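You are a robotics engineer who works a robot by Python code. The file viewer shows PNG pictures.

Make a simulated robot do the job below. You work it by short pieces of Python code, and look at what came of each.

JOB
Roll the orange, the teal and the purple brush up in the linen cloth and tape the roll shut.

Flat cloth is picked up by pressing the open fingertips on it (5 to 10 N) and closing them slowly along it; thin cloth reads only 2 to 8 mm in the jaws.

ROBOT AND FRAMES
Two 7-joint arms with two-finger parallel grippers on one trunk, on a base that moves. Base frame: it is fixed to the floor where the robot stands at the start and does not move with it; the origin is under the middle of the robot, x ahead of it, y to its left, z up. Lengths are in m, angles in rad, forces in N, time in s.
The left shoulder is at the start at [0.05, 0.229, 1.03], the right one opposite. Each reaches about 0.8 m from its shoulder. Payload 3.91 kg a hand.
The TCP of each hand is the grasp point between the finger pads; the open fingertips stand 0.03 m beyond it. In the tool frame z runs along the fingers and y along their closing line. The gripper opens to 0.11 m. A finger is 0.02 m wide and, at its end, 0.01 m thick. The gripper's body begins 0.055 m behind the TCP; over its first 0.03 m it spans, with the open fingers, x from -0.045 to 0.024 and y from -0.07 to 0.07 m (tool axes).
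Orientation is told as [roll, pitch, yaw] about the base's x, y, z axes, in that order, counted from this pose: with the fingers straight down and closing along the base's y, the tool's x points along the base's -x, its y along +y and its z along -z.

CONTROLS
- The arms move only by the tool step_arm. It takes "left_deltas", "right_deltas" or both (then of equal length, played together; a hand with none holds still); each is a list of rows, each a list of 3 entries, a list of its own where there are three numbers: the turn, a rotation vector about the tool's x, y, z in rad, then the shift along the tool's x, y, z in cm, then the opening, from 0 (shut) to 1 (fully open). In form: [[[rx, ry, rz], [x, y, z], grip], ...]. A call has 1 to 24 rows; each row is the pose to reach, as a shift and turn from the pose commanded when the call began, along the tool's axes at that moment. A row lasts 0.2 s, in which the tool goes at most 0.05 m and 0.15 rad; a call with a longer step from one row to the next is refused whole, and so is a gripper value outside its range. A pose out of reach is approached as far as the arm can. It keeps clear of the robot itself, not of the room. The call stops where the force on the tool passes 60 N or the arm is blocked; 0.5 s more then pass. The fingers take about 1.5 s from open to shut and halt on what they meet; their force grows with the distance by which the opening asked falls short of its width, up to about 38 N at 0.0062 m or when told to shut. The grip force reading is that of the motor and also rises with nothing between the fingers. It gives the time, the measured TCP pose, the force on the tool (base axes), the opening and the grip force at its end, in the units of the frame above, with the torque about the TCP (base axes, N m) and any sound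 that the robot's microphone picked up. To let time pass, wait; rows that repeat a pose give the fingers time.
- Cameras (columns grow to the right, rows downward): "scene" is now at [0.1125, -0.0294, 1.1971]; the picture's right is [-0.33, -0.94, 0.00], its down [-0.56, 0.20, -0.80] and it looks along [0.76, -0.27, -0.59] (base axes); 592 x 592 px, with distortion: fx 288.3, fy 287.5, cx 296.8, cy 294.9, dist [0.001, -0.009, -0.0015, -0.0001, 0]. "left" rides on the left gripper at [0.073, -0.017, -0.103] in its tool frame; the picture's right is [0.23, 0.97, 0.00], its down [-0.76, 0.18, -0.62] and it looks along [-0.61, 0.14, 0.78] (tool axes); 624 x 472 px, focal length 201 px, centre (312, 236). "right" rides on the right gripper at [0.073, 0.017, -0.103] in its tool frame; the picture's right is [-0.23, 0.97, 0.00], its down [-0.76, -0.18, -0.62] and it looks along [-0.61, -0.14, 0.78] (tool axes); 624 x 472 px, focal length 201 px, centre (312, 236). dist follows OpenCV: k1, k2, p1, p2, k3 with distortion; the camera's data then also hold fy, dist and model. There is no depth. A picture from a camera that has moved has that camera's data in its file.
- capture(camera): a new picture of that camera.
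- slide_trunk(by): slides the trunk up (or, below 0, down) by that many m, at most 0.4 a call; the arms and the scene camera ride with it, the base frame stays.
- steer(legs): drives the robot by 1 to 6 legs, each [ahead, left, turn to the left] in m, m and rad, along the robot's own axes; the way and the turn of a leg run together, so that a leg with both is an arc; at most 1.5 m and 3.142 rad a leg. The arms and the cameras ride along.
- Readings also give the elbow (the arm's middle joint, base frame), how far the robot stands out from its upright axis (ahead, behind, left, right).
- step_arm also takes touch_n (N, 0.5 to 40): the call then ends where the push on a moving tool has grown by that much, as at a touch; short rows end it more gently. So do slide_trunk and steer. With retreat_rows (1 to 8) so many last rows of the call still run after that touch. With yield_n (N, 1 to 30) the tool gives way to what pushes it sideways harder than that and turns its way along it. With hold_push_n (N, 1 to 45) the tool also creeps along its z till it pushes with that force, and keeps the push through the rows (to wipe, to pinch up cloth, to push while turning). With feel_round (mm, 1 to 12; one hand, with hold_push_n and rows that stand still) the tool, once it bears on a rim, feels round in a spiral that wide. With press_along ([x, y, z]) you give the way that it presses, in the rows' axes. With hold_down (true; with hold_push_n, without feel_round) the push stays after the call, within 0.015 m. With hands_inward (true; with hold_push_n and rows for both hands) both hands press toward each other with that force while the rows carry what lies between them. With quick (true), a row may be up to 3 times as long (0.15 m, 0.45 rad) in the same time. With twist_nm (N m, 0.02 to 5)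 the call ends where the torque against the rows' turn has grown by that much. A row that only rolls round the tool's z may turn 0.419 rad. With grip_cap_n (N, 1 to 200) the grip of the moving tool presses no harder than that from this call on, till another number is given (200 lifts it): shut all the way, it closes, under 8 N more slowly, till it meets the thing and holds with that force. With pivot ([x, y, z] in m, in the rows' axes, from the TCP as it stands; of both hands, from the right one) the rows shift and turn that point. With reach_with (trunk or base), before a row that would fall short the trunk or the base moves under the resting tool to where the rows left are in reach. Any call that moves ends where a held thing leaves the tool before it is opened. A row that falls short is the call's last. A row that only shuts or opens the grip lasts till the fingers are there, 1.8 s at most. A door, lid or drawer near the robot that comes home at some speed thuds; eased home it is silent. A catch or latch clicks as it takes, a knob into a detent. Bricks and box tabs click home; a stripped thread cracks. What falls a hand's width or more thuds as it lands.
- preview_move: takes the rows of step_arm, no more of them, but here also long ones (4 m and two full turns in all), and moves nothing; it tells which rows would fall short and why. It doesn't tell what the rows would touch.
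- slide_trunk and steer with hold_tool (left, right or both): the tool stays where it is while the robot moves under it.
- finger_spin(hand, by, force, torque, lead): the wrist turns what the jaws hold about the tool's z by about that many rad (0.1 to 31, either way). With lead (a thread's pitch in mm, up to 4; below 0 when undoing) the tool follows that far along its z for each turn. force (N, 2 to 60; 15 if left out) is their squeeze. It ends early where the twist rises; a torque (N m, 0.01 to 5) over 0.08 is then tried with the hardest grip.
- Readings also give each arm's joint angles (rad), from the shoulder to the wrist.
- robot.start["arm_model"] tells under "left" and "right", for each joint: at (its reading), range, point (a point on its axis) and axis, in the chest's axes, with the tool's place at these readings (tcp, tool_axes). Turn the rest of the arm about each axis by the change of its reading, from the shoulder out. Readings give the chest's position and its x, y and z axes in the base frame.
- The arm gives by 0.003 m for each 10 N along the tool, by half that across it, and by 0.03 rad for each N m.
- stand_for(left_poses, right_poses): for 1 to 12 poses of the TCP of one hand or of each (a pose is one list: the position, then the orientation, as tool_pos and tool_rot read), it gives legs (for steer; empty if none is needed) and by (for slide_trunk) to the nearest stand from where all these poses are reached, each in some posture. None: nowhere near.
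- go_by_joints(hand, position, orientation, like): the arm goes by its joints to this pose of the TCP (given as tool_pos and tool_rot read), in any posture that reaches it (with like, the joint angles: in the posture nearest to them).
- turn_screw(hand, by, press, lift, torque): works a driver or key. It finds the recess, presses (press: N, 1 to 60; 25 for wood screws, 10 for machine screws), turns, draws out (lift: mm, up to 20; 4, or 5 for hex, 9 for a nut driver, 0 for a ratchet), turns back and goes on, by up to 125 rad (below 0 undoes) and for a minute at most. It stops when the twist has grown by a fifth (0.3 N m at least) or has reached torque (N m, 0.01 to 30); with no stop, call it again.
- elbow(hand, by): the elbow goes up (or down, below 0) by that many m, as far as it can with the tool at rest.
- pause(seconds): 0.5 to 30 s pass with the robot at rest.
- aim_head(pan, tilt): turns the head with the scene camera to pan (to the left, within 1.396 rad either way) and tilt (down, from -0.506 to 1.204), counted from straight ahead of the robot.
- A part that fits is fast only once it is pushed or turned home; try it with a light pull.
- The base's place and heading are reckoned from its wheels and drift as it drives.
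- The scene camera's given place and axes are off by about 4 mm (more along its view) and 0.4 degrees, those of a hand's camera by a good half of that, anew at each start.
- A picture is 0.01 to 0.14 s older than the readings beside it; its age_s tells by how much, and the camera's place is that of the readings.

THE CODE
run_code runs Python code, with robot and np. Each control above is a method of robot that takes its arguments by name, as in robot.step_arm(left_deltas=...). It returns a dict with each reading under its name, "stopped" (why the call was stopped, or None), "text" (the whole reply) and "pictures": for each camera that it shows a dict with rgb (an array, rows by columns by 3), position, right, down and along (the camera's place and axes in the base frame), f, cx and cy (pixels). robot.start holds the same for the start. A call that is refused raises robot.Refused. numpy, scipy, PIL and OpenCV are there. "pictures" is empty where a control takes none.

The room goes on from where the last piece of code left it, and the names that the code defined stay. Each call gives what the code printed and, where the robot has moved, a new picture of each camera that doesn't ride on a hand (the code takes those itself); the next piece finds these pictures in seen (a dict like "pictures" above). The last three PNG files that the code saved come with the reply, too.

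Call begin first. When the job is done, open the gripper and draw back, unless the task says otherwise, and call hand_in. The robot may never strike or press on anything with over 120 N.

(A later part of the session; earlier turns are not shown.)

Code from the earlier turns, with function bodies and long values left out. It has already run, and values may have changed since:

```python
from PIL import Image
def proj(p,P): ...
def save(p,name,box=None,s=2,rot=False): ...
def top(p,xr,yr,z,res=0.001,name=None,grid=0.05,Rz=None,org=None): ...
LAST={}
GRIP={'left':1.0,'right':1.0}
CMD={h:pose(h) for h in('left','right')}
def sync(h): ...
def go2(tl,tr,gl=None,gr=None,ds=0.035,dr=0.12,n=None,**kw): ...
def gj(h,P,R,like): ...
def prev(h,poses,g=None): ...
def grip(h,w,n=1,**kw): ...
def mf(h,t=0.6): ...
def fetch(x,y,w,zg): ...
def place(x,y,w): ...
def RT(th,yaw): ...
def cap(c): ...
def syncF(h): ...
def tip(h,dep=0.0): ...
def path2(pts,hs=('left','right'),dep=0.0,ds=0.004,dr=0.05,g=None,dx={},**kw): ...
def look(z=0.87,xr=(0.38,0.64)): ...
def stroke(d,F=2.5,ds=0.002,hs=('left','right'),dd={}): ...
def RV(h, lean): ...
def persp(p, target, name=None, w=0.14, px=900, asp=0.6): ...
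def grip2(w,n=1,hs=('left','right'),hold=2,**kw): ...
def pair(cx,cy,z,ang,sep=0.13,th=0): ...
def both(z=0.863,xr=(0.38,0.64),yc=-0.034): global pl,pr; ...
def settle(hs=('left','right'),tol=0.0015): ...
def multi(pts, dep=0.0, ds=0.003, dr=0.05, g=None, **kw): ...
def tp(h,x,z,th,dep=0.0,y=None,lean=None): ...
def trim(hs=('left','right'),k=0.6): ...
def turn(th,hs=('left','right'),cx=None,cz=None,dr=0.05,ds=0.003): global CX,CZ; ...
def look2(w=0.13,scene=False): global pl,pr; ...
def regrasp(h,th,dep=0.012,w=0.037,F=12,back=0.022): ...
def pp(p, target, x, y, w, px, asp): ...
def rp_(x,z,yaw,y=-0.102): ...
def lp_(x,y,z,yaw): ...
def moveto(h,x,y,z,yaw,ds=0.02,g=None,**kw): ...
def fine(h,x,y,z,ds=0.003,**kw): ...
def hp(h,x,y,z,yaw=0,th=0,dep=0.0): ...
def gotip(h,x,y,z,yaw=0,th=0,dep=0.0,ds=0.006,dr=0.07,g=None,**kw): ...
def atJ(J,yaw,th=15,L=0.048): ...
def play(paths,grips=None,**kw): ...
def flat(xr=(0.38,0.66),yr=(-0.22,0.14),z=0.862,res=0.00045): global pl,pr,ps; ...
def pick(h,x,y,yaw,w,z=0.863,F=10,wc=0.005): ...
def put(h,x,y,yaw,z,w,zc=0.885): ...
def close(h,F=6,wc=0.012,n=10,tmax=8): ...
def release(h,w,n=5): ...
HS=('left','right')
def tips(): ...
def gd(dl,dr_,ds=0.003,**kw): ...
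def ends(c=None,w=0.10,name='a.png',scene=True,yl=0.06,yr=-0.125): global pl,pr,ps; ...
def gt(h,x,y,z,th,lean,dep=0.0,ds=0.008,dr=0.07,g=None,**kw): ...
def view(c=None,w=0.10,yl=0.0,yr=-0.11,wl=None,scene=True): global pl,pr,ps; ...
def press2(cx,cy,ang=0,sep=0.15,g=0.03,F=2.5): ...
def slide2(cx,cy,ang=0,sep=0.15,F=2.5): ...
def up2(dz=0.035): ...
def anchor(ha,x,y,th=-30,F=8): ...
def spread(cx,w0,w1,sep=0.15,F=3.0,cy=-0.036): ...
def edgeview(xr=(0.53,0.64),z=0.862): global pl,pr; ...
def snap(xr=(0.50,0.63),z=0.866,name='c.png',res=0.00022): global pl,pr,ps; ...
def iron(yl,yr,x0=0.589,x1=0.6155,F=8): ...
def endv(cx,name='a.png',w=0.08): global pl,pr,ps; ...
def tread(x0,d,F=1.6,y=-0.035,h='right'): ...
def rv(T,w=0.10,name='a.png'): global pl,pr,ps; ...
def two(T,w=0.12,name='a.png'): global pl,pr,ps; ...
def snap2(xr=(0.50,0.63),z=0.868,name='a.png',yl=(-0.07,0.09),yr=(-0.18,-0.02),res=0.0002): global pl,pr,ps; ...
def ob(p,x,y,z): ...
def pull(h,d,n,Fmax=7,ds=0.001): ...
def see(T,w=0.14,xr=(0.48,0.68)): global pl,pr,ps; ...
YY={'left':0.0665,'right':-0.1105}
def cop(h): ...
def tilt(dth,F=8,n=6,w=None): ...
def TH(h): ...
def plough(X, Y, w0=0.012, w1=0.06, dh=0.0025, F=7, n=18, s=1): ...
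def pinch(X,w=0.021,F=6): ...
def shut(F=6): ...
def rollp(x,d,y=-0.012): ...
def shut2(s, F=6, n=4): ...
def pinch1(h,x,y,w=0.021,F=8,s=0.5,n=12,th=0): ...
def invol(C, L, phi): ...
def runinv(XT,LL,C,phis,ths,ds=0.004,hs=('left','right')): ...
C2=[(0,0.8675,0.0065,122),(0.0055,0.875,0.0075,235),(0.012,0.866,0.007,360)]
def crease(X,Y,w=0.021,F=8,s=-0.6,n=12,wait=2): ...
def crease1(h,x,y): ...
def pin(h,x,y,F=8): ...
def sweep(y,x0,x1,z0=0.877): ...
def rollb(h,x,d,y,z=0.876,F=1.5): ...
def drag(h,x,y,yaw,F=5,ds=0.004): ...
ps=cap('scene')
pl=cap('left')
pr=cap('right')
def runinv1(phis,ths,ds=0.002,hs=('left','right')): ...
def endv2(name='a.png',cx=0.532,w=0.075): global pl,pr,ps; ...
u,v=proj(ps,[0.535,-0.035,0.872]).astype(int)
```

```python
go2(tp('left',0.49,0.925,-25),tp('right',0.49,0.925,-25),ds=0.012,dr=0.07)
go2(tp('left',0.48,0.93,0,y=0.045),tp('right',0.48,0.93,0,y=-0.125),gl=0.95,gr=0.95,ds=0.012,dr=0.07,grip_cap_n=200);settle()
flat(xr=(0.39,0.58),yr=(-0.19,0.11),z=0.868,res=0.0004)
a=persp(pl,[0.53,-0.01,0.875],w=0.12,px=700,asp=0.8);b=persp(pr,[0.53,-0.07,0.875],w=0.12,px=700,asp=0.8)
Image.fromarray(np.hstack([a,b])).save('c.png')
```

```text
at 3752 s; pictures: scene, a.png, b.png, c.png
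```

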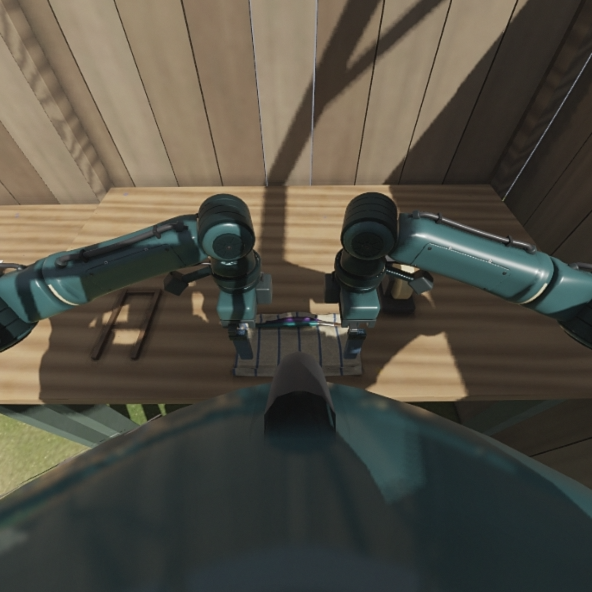

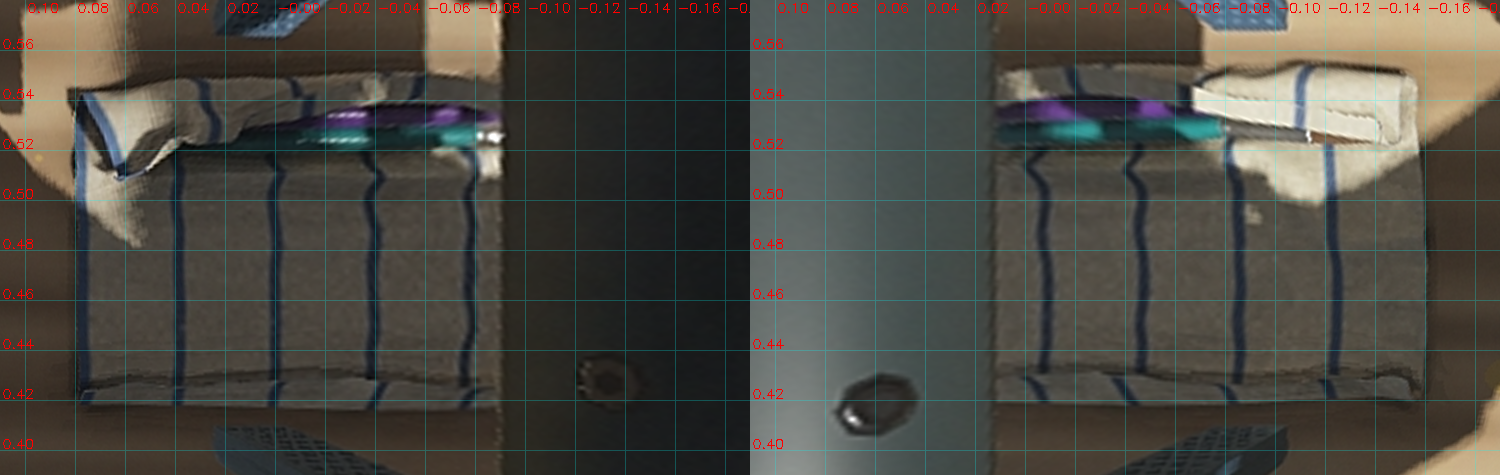

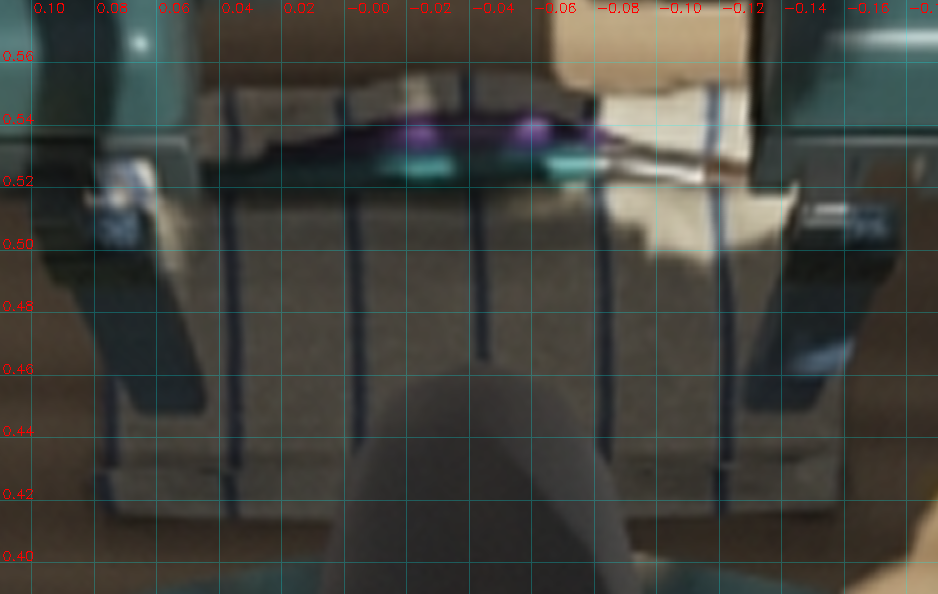

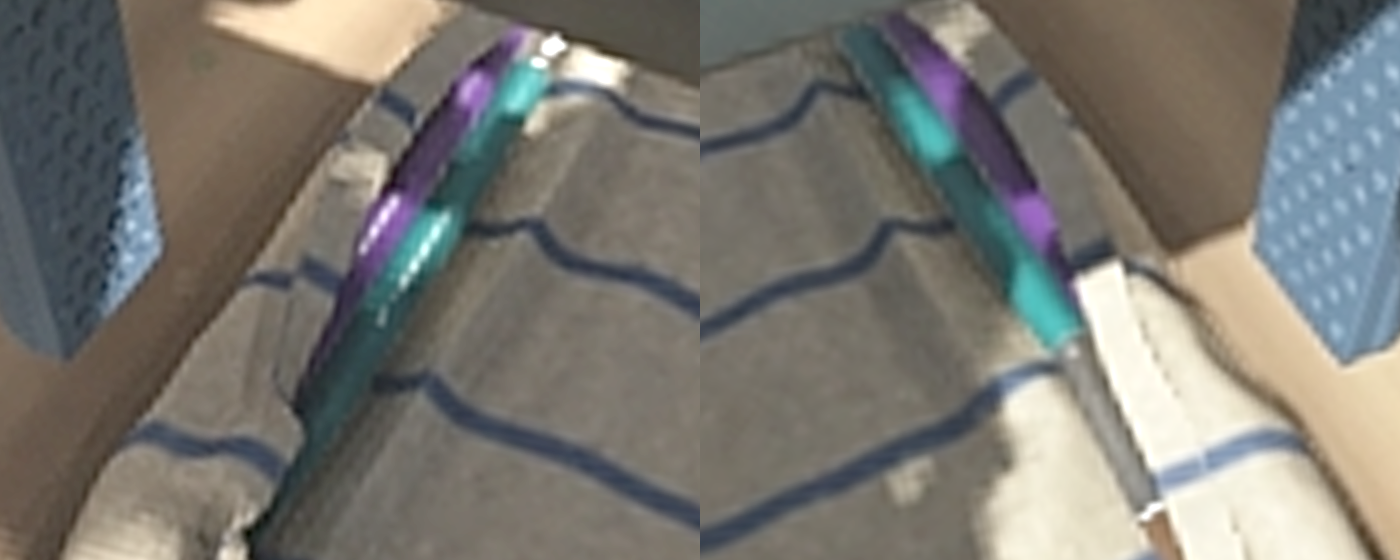

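```python
YY['left']=0.036;YY['right']=-0.114
go2(tp('left',0.4255,0.895,20),tp('right',0.4255,0.895,20),gl=0.028/0.11,gr=0.028/0.11,ds=0.012,dr=0.07,grip_cap_n=200);settle();trim(k=0.6)
a=tips()
gd([0.4255-a['left'][0],0,0.8722-a['left'][2]],[0.4255-a['right'][0],0,0.8722-a['right'][2]],ds=0.003);settle()
print(tips(),[mf(h) for h in HS])
def lipv(name='a.png',cx=0.425,cz=0.868,w=0.07):
    global pl,pr
    pl=cap('left');pr=cap('right')
    a=persp(pl,[cx,YY['left']+0.015,cz],w=w,px=700,asp=0.9);b=persp(pr,[cx,YY['right']-0.015,cz],w=w,px=700,asp=0.9)
    Image.fromarray(np.hstack([a,b])).save(name)
lipv()
```

```text
{'left': array([0.4265, 0.035 , 0.873 ]), 'right': array([ 0.4255, -0.1151,  0.8696])} [array([0.13, 0.03, 0.18]), array([-0.01, -0.06,  0.29])]
at 3758 s; pictures: scene, a.png
```

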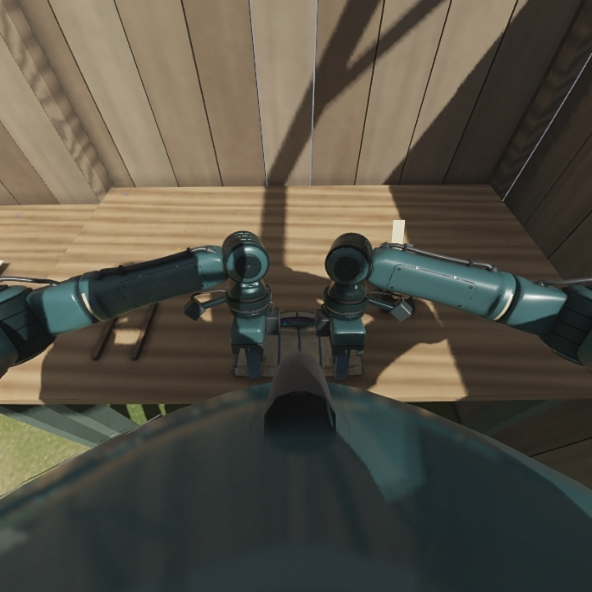

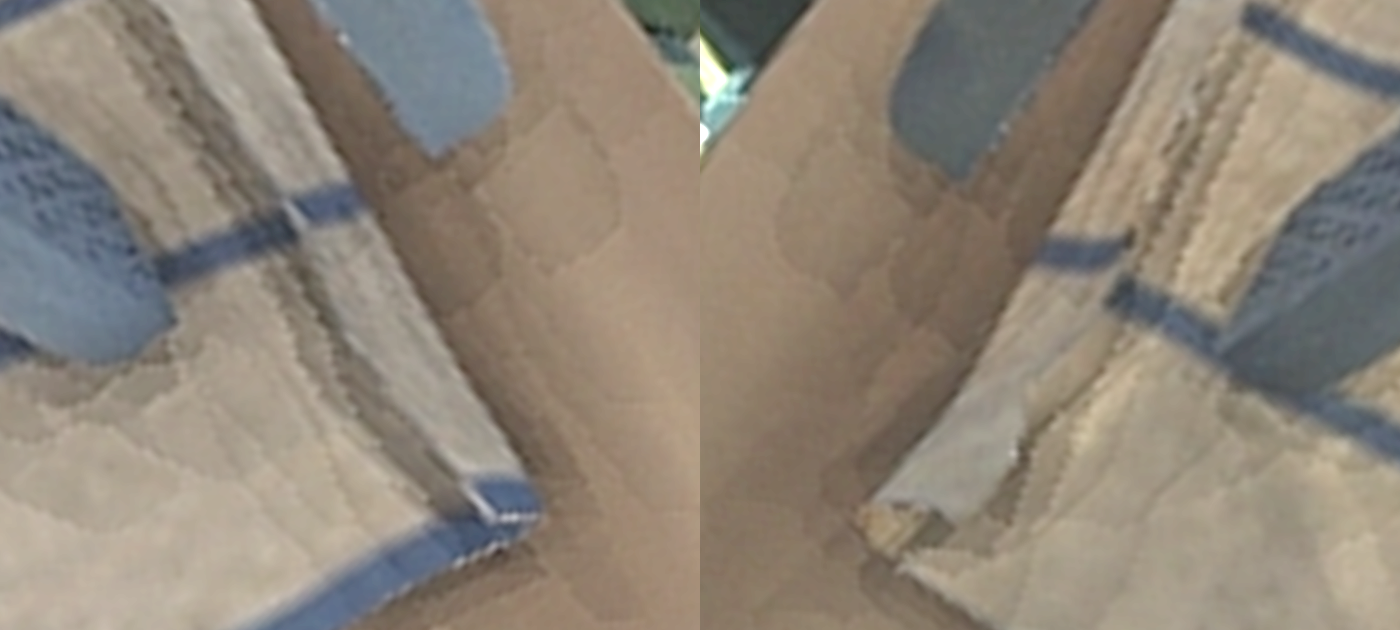

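```python
a=tips()
gd([0.4255-a['left'][0],0,0.8705-a['left'][2]],[0,0,0.0005],ds=0.001);settle();a=tips();print(a)
n=14
P={h:[(CMD[h][0]+(np.array([0.4205,a[h][1],0.8655])-a[h])*min(1,(k+1)/n),CMD[h][1]) for k in range(n+4)] for h in HS}
G={h:[0.028/0.11*max(0,1-(k+1)/n) for k in range(n+4)] for h in HS}
play(P,G,grip_cap_n=20);settle()
print(tips(),[(LAST[h+'_opening'],LAST[h+'_gripper_force']) for h in HS],[mf(h) for h in HS])
lipv()
```

```text
{'left': array([0.4258, 0.0354, 0.8696]), 'right': array([ 0.4255, -0.1151,  0.8696])}
{'left': array([0.4222, 0.0369, 0.8671]), 'right': array([ 0.4199, -0.1149,  0.8661])} [(0.0019, 19.9), (0.0016, 17.6)] [array([ 0.08, -0.27,  0.1 ]), array([0.18, 0.12, 0.2 ])]
at 3767 s; pictures: scene, a.png
```

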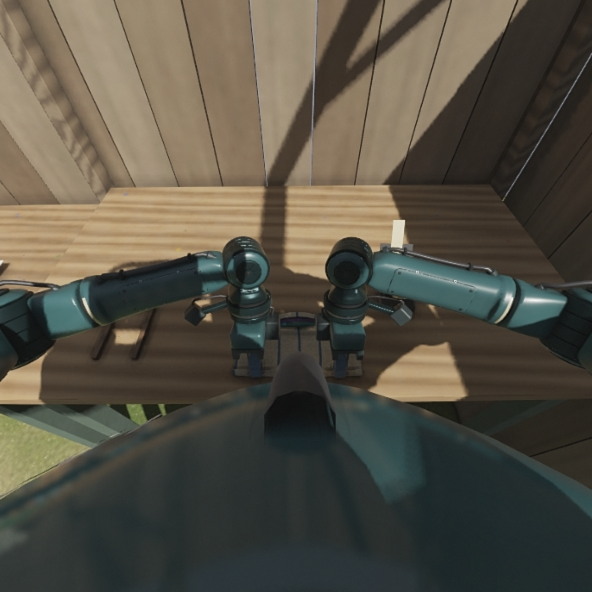

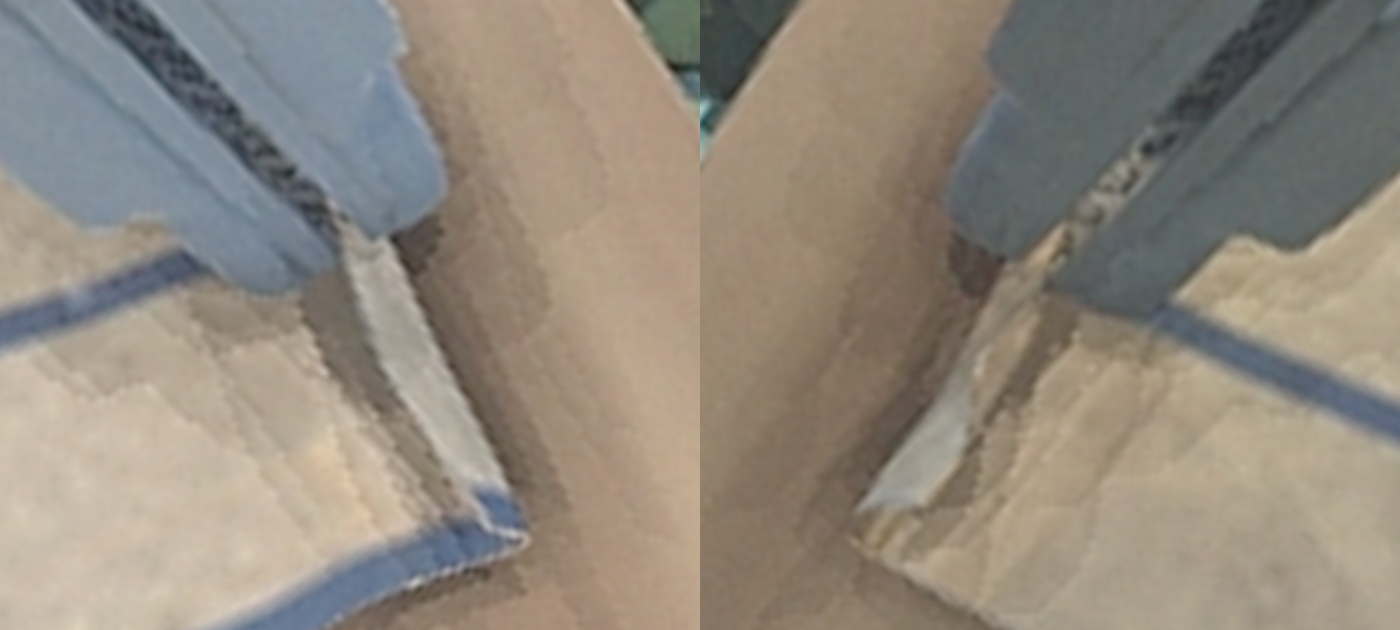

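```python
XT={'left':0.5275,'right':0.528};LL={'left':0.113,'right':0.1135}
for phi,th in ((150,28),(165,26),(180,26)):
    q=invol(C2,0.115,phi);print(phi,(0.528+q[0]).round(4),q[1].round(4))
    for h in HS: print('  ',h,prev(h,[tp(h,XT[h]+q[0],q[1],th)])[:150])
runinv(XT,LL,C2,[8,16,26,36,48,60,72,84,96],[20]*9,ds=0.004);settle()
print(tips(),[LAST[h+'_opening'] for h in HS],[mf(h) for h in HS])
ends((0.53,0.875),w=0.10,yl=0.05,yr=-0.13)
```

```text
150 0.6061 0.9256
   left every row is in reach
   right every row is in reach
165 0.6149 0.9046
   left every row is in reach
   right every row is in reach
180 0.6178 0.8825
   left every row is in reach
   right every row is in reach
{'left': array([0.5329, 0.0356, 0.9705]), 'right': array([ 0.532 , -0.1137,  0.9672])} [0.0019, 0.0016] [array([ 0.36, -0.19,  0.33]), array([ 0.52, -0.11, -0.12])]
at 3779 s; pictures: scene, a.png, b.png
```

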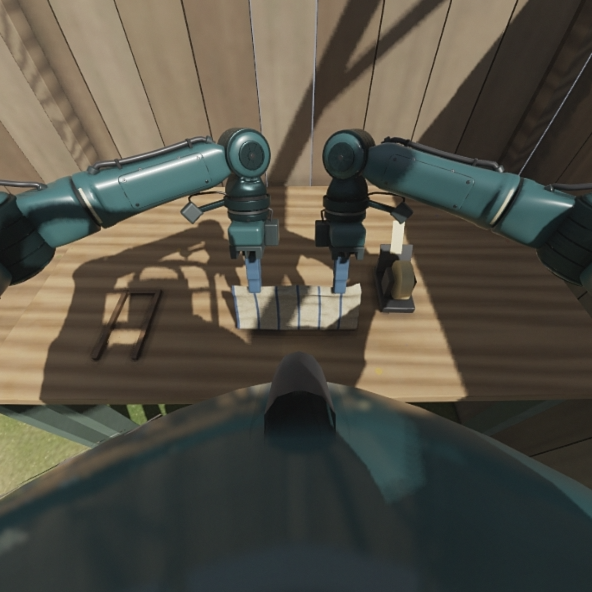

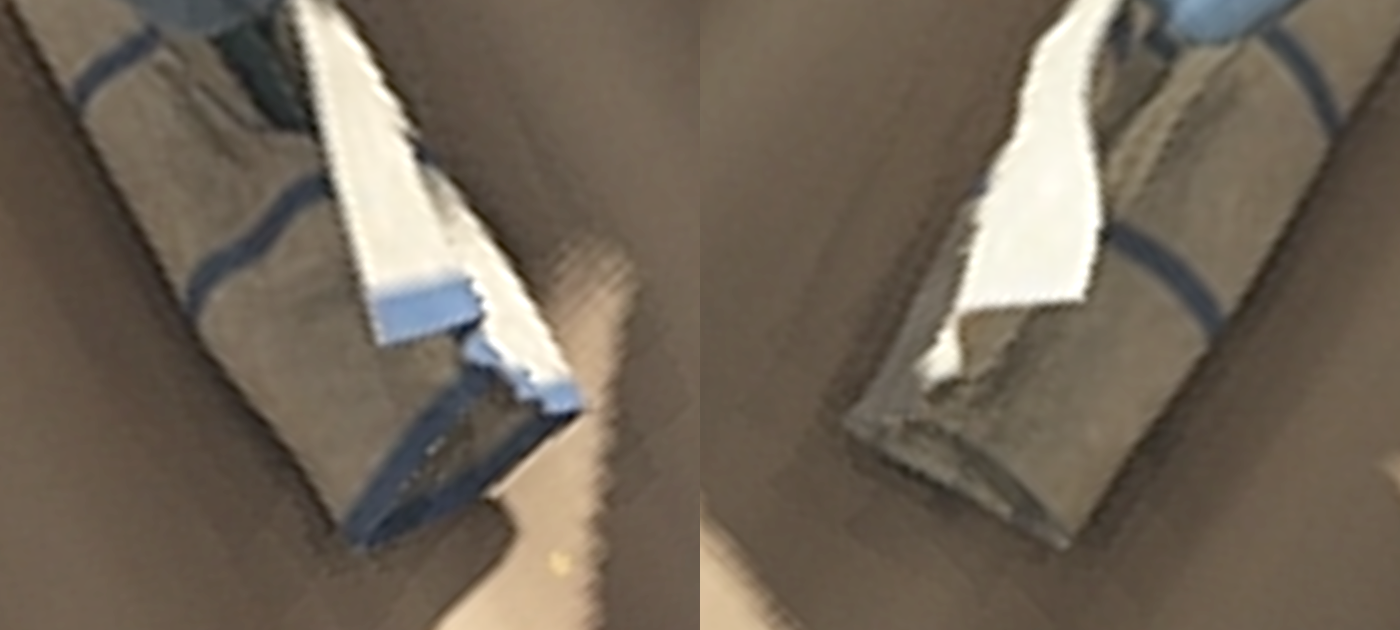

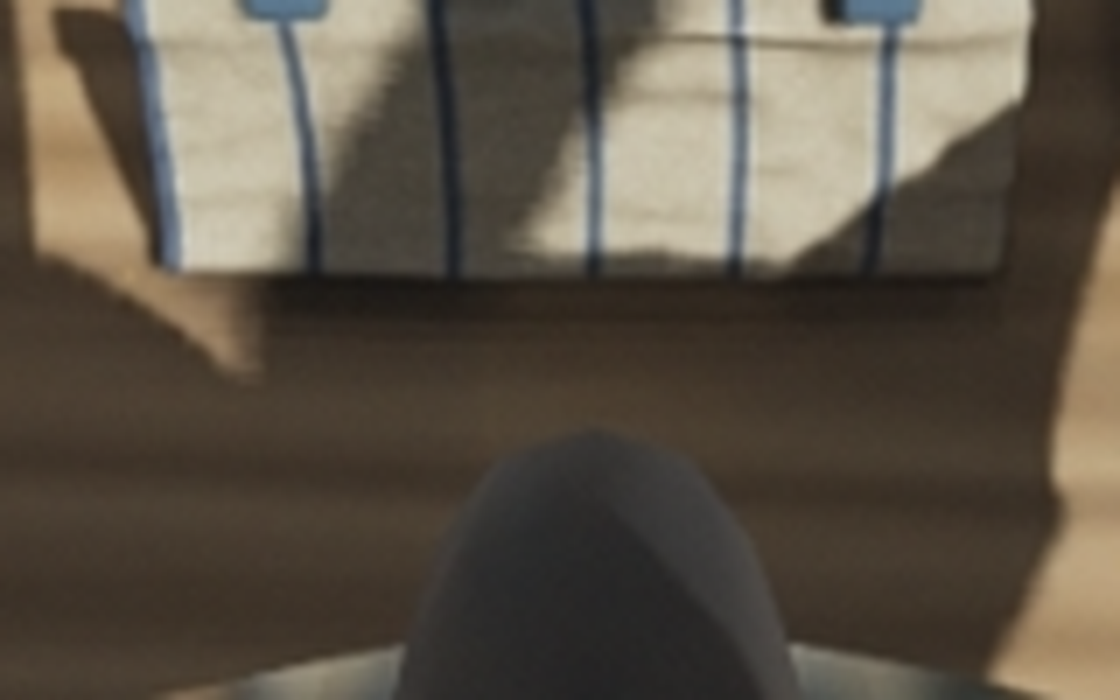

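```python
runinv(XT,LL,C2,[106,116,126,136,146,156],[21,22,24,26,27,27],ds=0.004);settle()
print(tips(),[LAST[h+'_opening'] for h in HS],[mf(h) for h in HS])
def rollv(cx=0.535,name='a.png',w=0.09,xr=(0.49,0.60),z=0.87):
    global pl,pr,ps
    pl=cap('left');pr=cap('right');ps=cap('scene')
    a=persp(pl,[cx,0.065,0.872],w=w,px=700,asp=0.85);b=persp(pr,[cx,-0.145,0.872],w=w,px=700,asp=0.85)
    c=top(ps,xr,(-0.197,0.118),z,res=0.000225,grid=0.01)[:,:1400]
    Image.fromarray(np.vstack([np.hstack([a,b]),c])).save(name)
rollv()
```

```text
{'left': array([0.6081, 0.0359, 0.9164]), 'right': array([ 0.6079, -0.1158,  0.9139])} [0.0019, 0.0018] [array([ 0.1 , -0.07,  0.11]), array([-0.04, -0.31,  0.13])]
at 3787 s; pictures: scene, a.png
```

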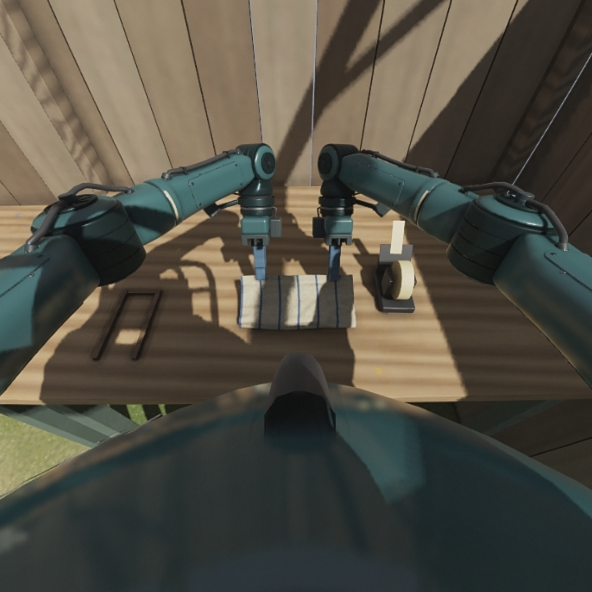

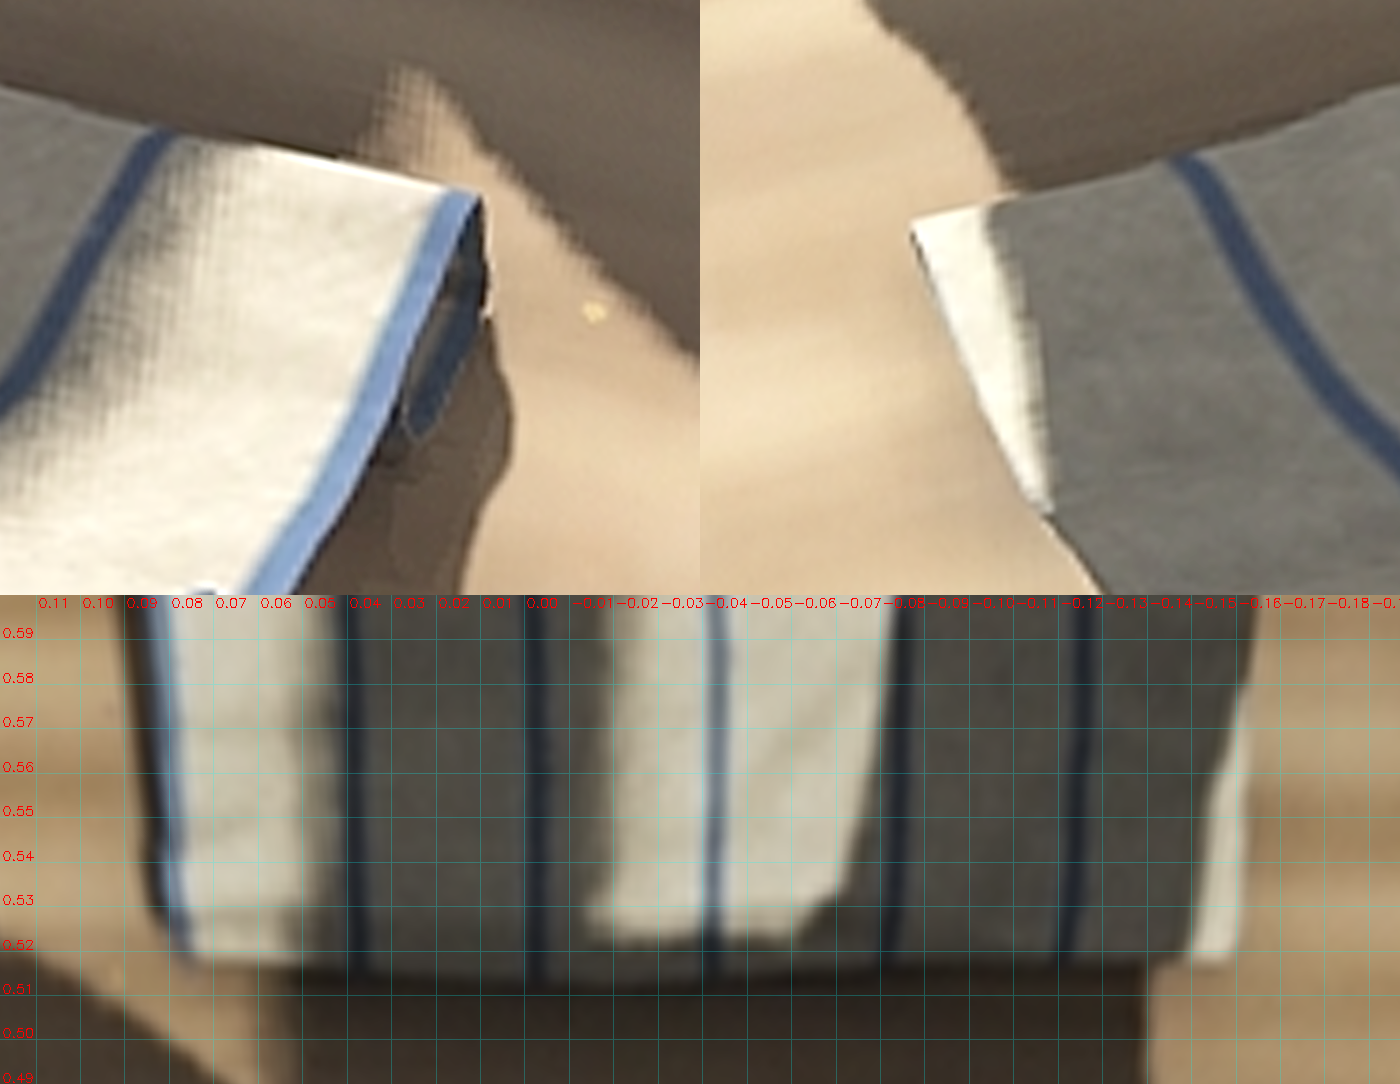

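```python
ims=[top(ps,(0.50,0.55),(-0.197,0.118),0.868,res=0.000225,grid=0.01)[:,:1400]]
for k in range(2):
    for h in HS: LL[h]+=0.005
    runinv(XT,LL,C2,[156],[26-k],ds=0.0015);settle()
    print(tips(),[LAST[h+'_opening'] for h in HS],[mf(h) for h in HS])
    ps=cap('scene');ims.append(top(ps,(0.50,0.55),(-0.197,0.118),0.868,res=0.000225,grid=0.01)[:,:1400])
Image.fromarray(np.vstack(ims)).save('b.png');rollv()
```

```text
{'left': array([0.6141, 0.0357, 0.9173]), 'right': array([ 0.6133, -0.1156,  0.916 ])} [0.0019, 0.0018] [array([-0.23,  0.3 , -0.2 ]), array([-0.22,  0.09,  0.14])]
{'left': array([0.6175, 0.0349, 0.9198]), 'right': array([ 0.6178, -0.1154,  0.9184])} [0.0019, 0.0018] [array([ 0.52,  0.38, -0.46]), array([0.2 , 0.06, 0.14])]
at 3793 s; pictures: scene, b.png, a.png
```

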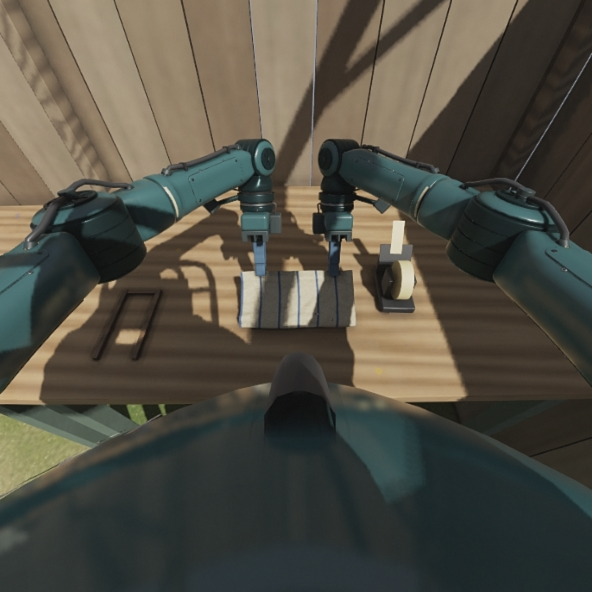

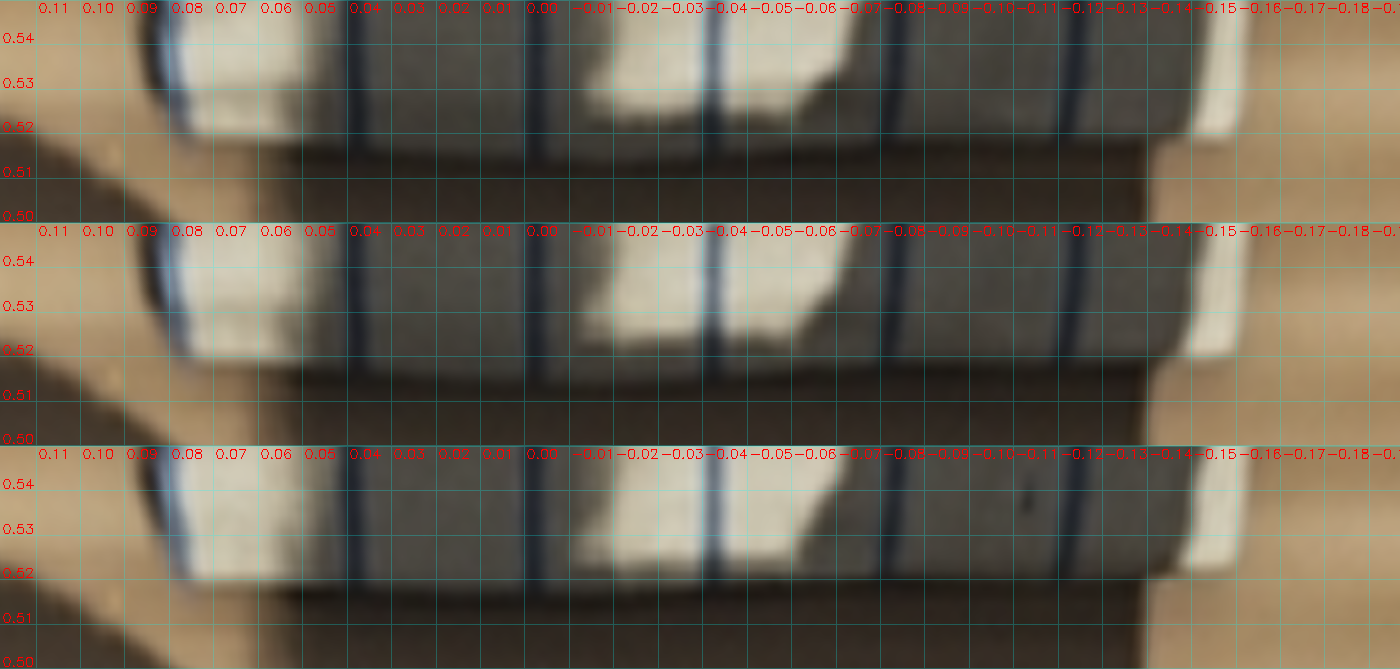

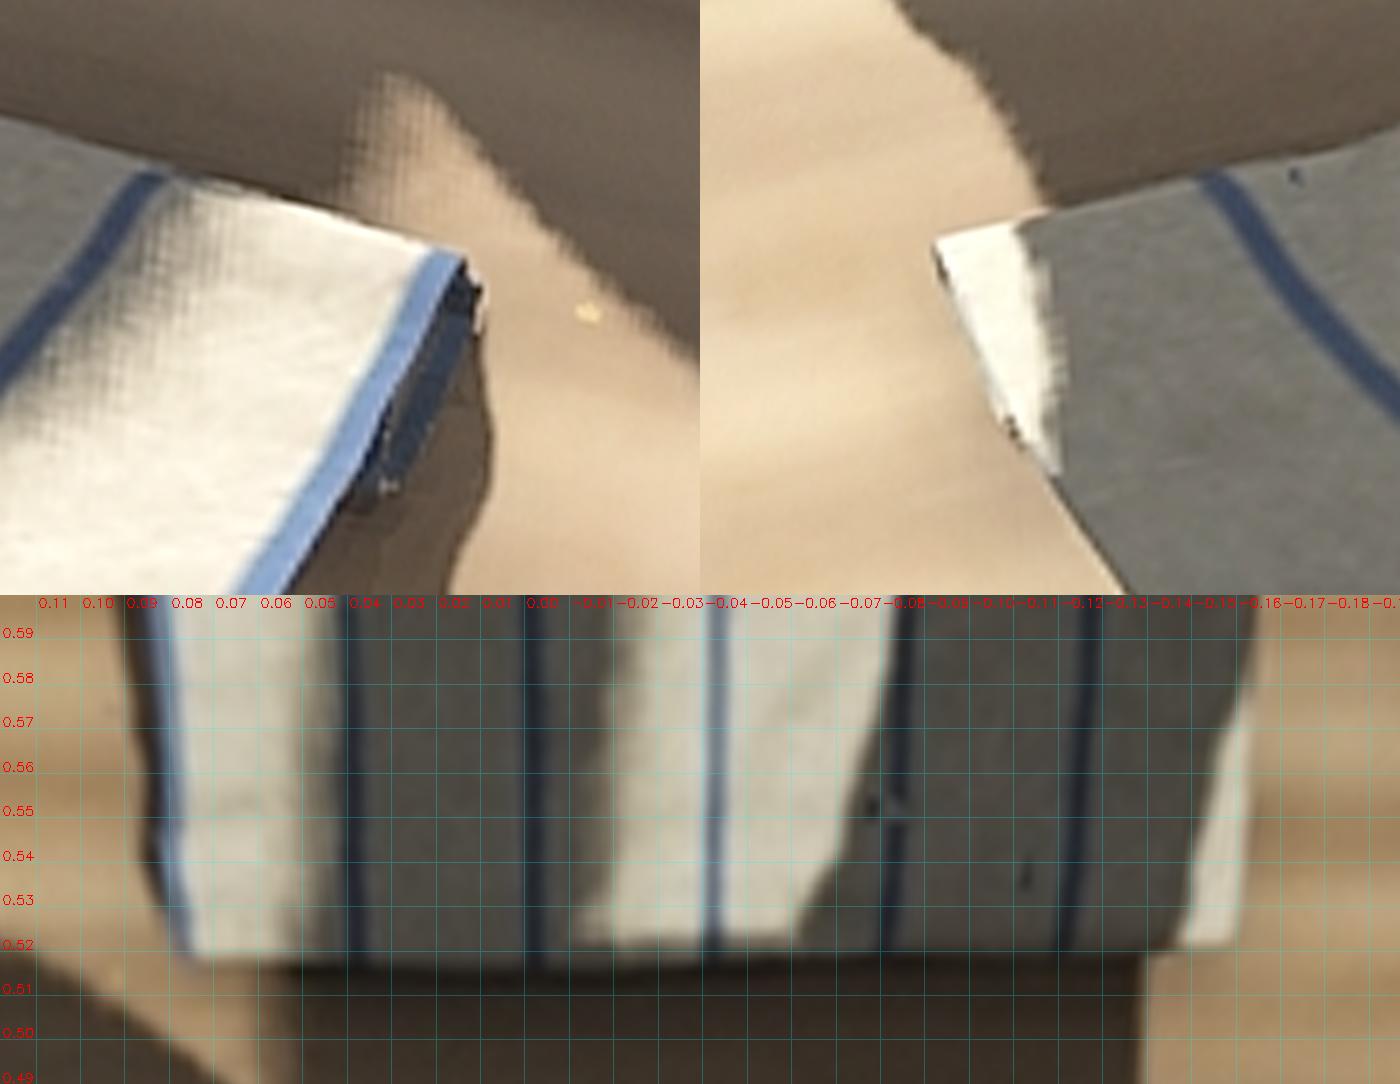

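```python
for h in HS: LL[h]+=0.0015
runinv(XT,LL,C2,[162,168],[24,23],ds=0.003);settle()
print(tips(),[LAST[h+'_opening'] for h in HS],[mf(h) for h in HS])
rollv(name='b.png')
for h in HS: GRIP[h]=0.001/0.11
grip2(0.012,n=2,hold=3);settle();print([LAST[h+'_opening'] for h in HS])
gd([0.003,0,0.02],[0.003,0,0.02],ds=0.004)
go2(tp('left',0.57,0.94,0,y=0.06),tp('right',0.57,0.94,0,y=-0.135),gl=0.95,gr=0.95,ds=0.012,dr=0.07,grip_cap_n=200);settle()
rollv(xr=(0.50,0.64),cx=0.55,w=0.11)
```

```text
{'left': array([0.6263, 0.0354, 0.902 ]), 'right': array([ 0.6254, -0.1153,  0.9006])} [0.0019, 0.0018] [array([-0.2 , -0.11, -0.25]), array([-0.29,  0.26,  0.01])]
[0.0126, 0.0125]
at 3803 s; pictures: scene, b.png, a.png
```

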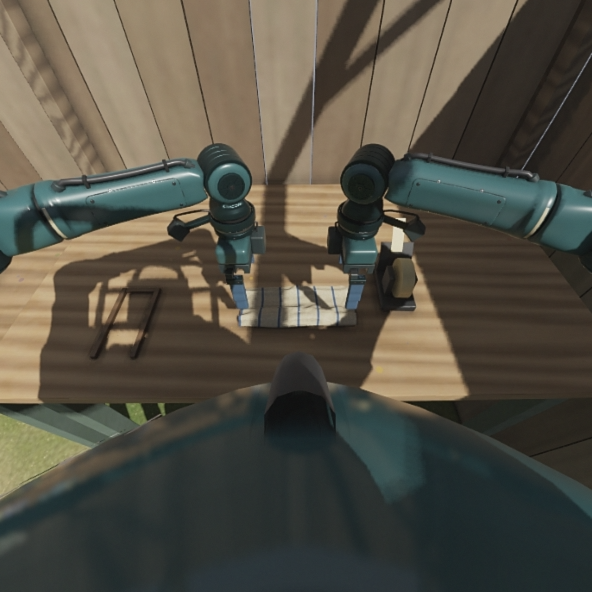

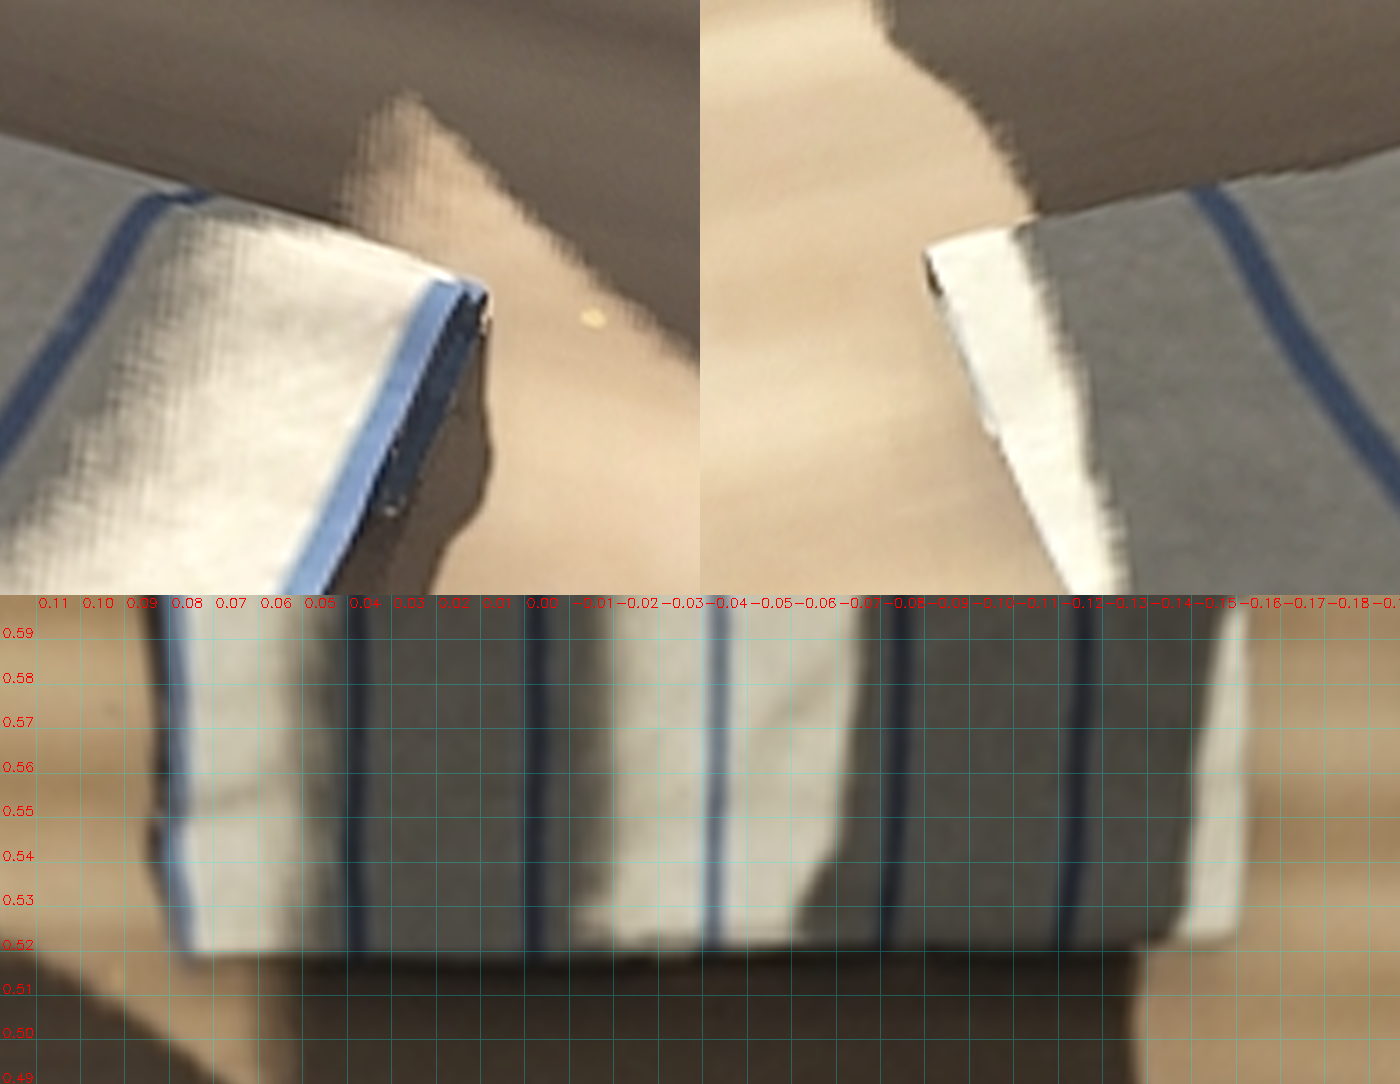

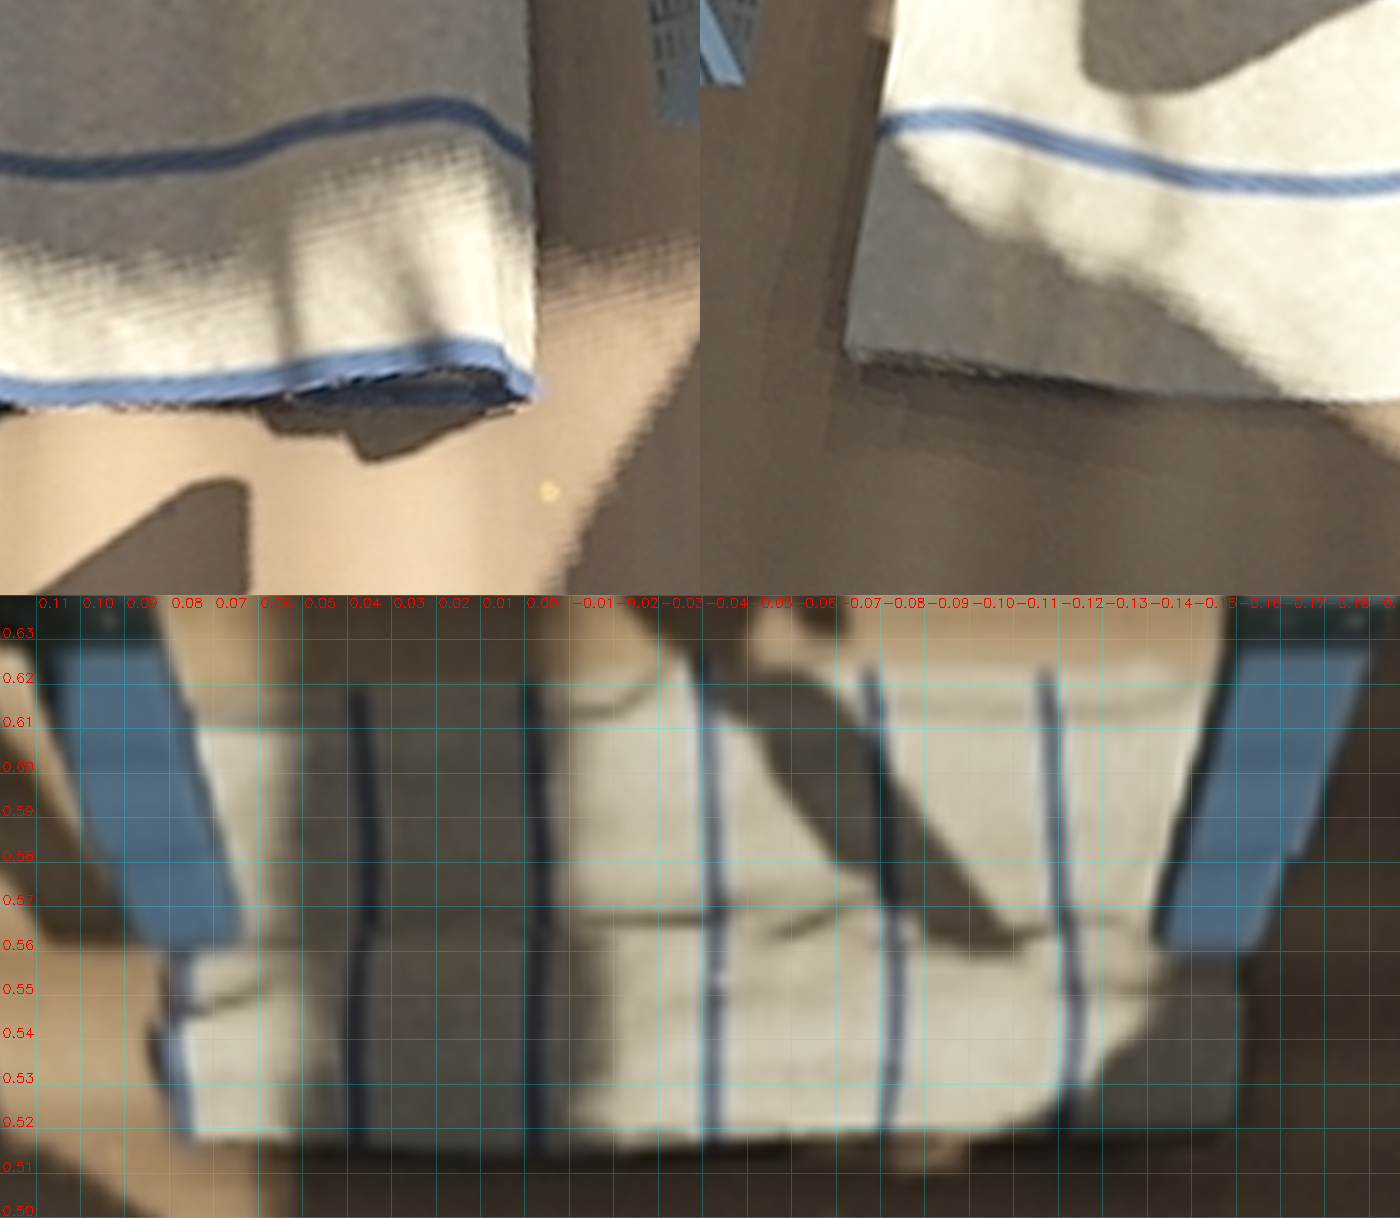

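```python
flat(xr=(0.49,0.66),yr=(-0.19,0.11),z=0.866,res=0.0004)
gt('right',0.53,-0.17,0.96,0,0,g=0.105,ds=0.015)
gt('left',0.545,0.05,0.94,0,45,g=0.105,ds=0.015)
gt('left',0.552,0.035,0.925,0,74,g=0.105,ds=0.012);settle(['left'])
pl=cap('left');print(pl['position'])
a=persp(pl,[0.54,0.08,0.872],w=0.06,px=1000,asp=0.55)
b=persp(pl,[0.57,0.06,0.868],w=0.15,px=1000,asp=0.45)
Image.fromarray(np.vstack([a,b])).save('c.png')
```

```text
[0.53256096 0.18292428 0.89040715]
at 3810 s; pictures: scene, a.png, b.png, c.png
```

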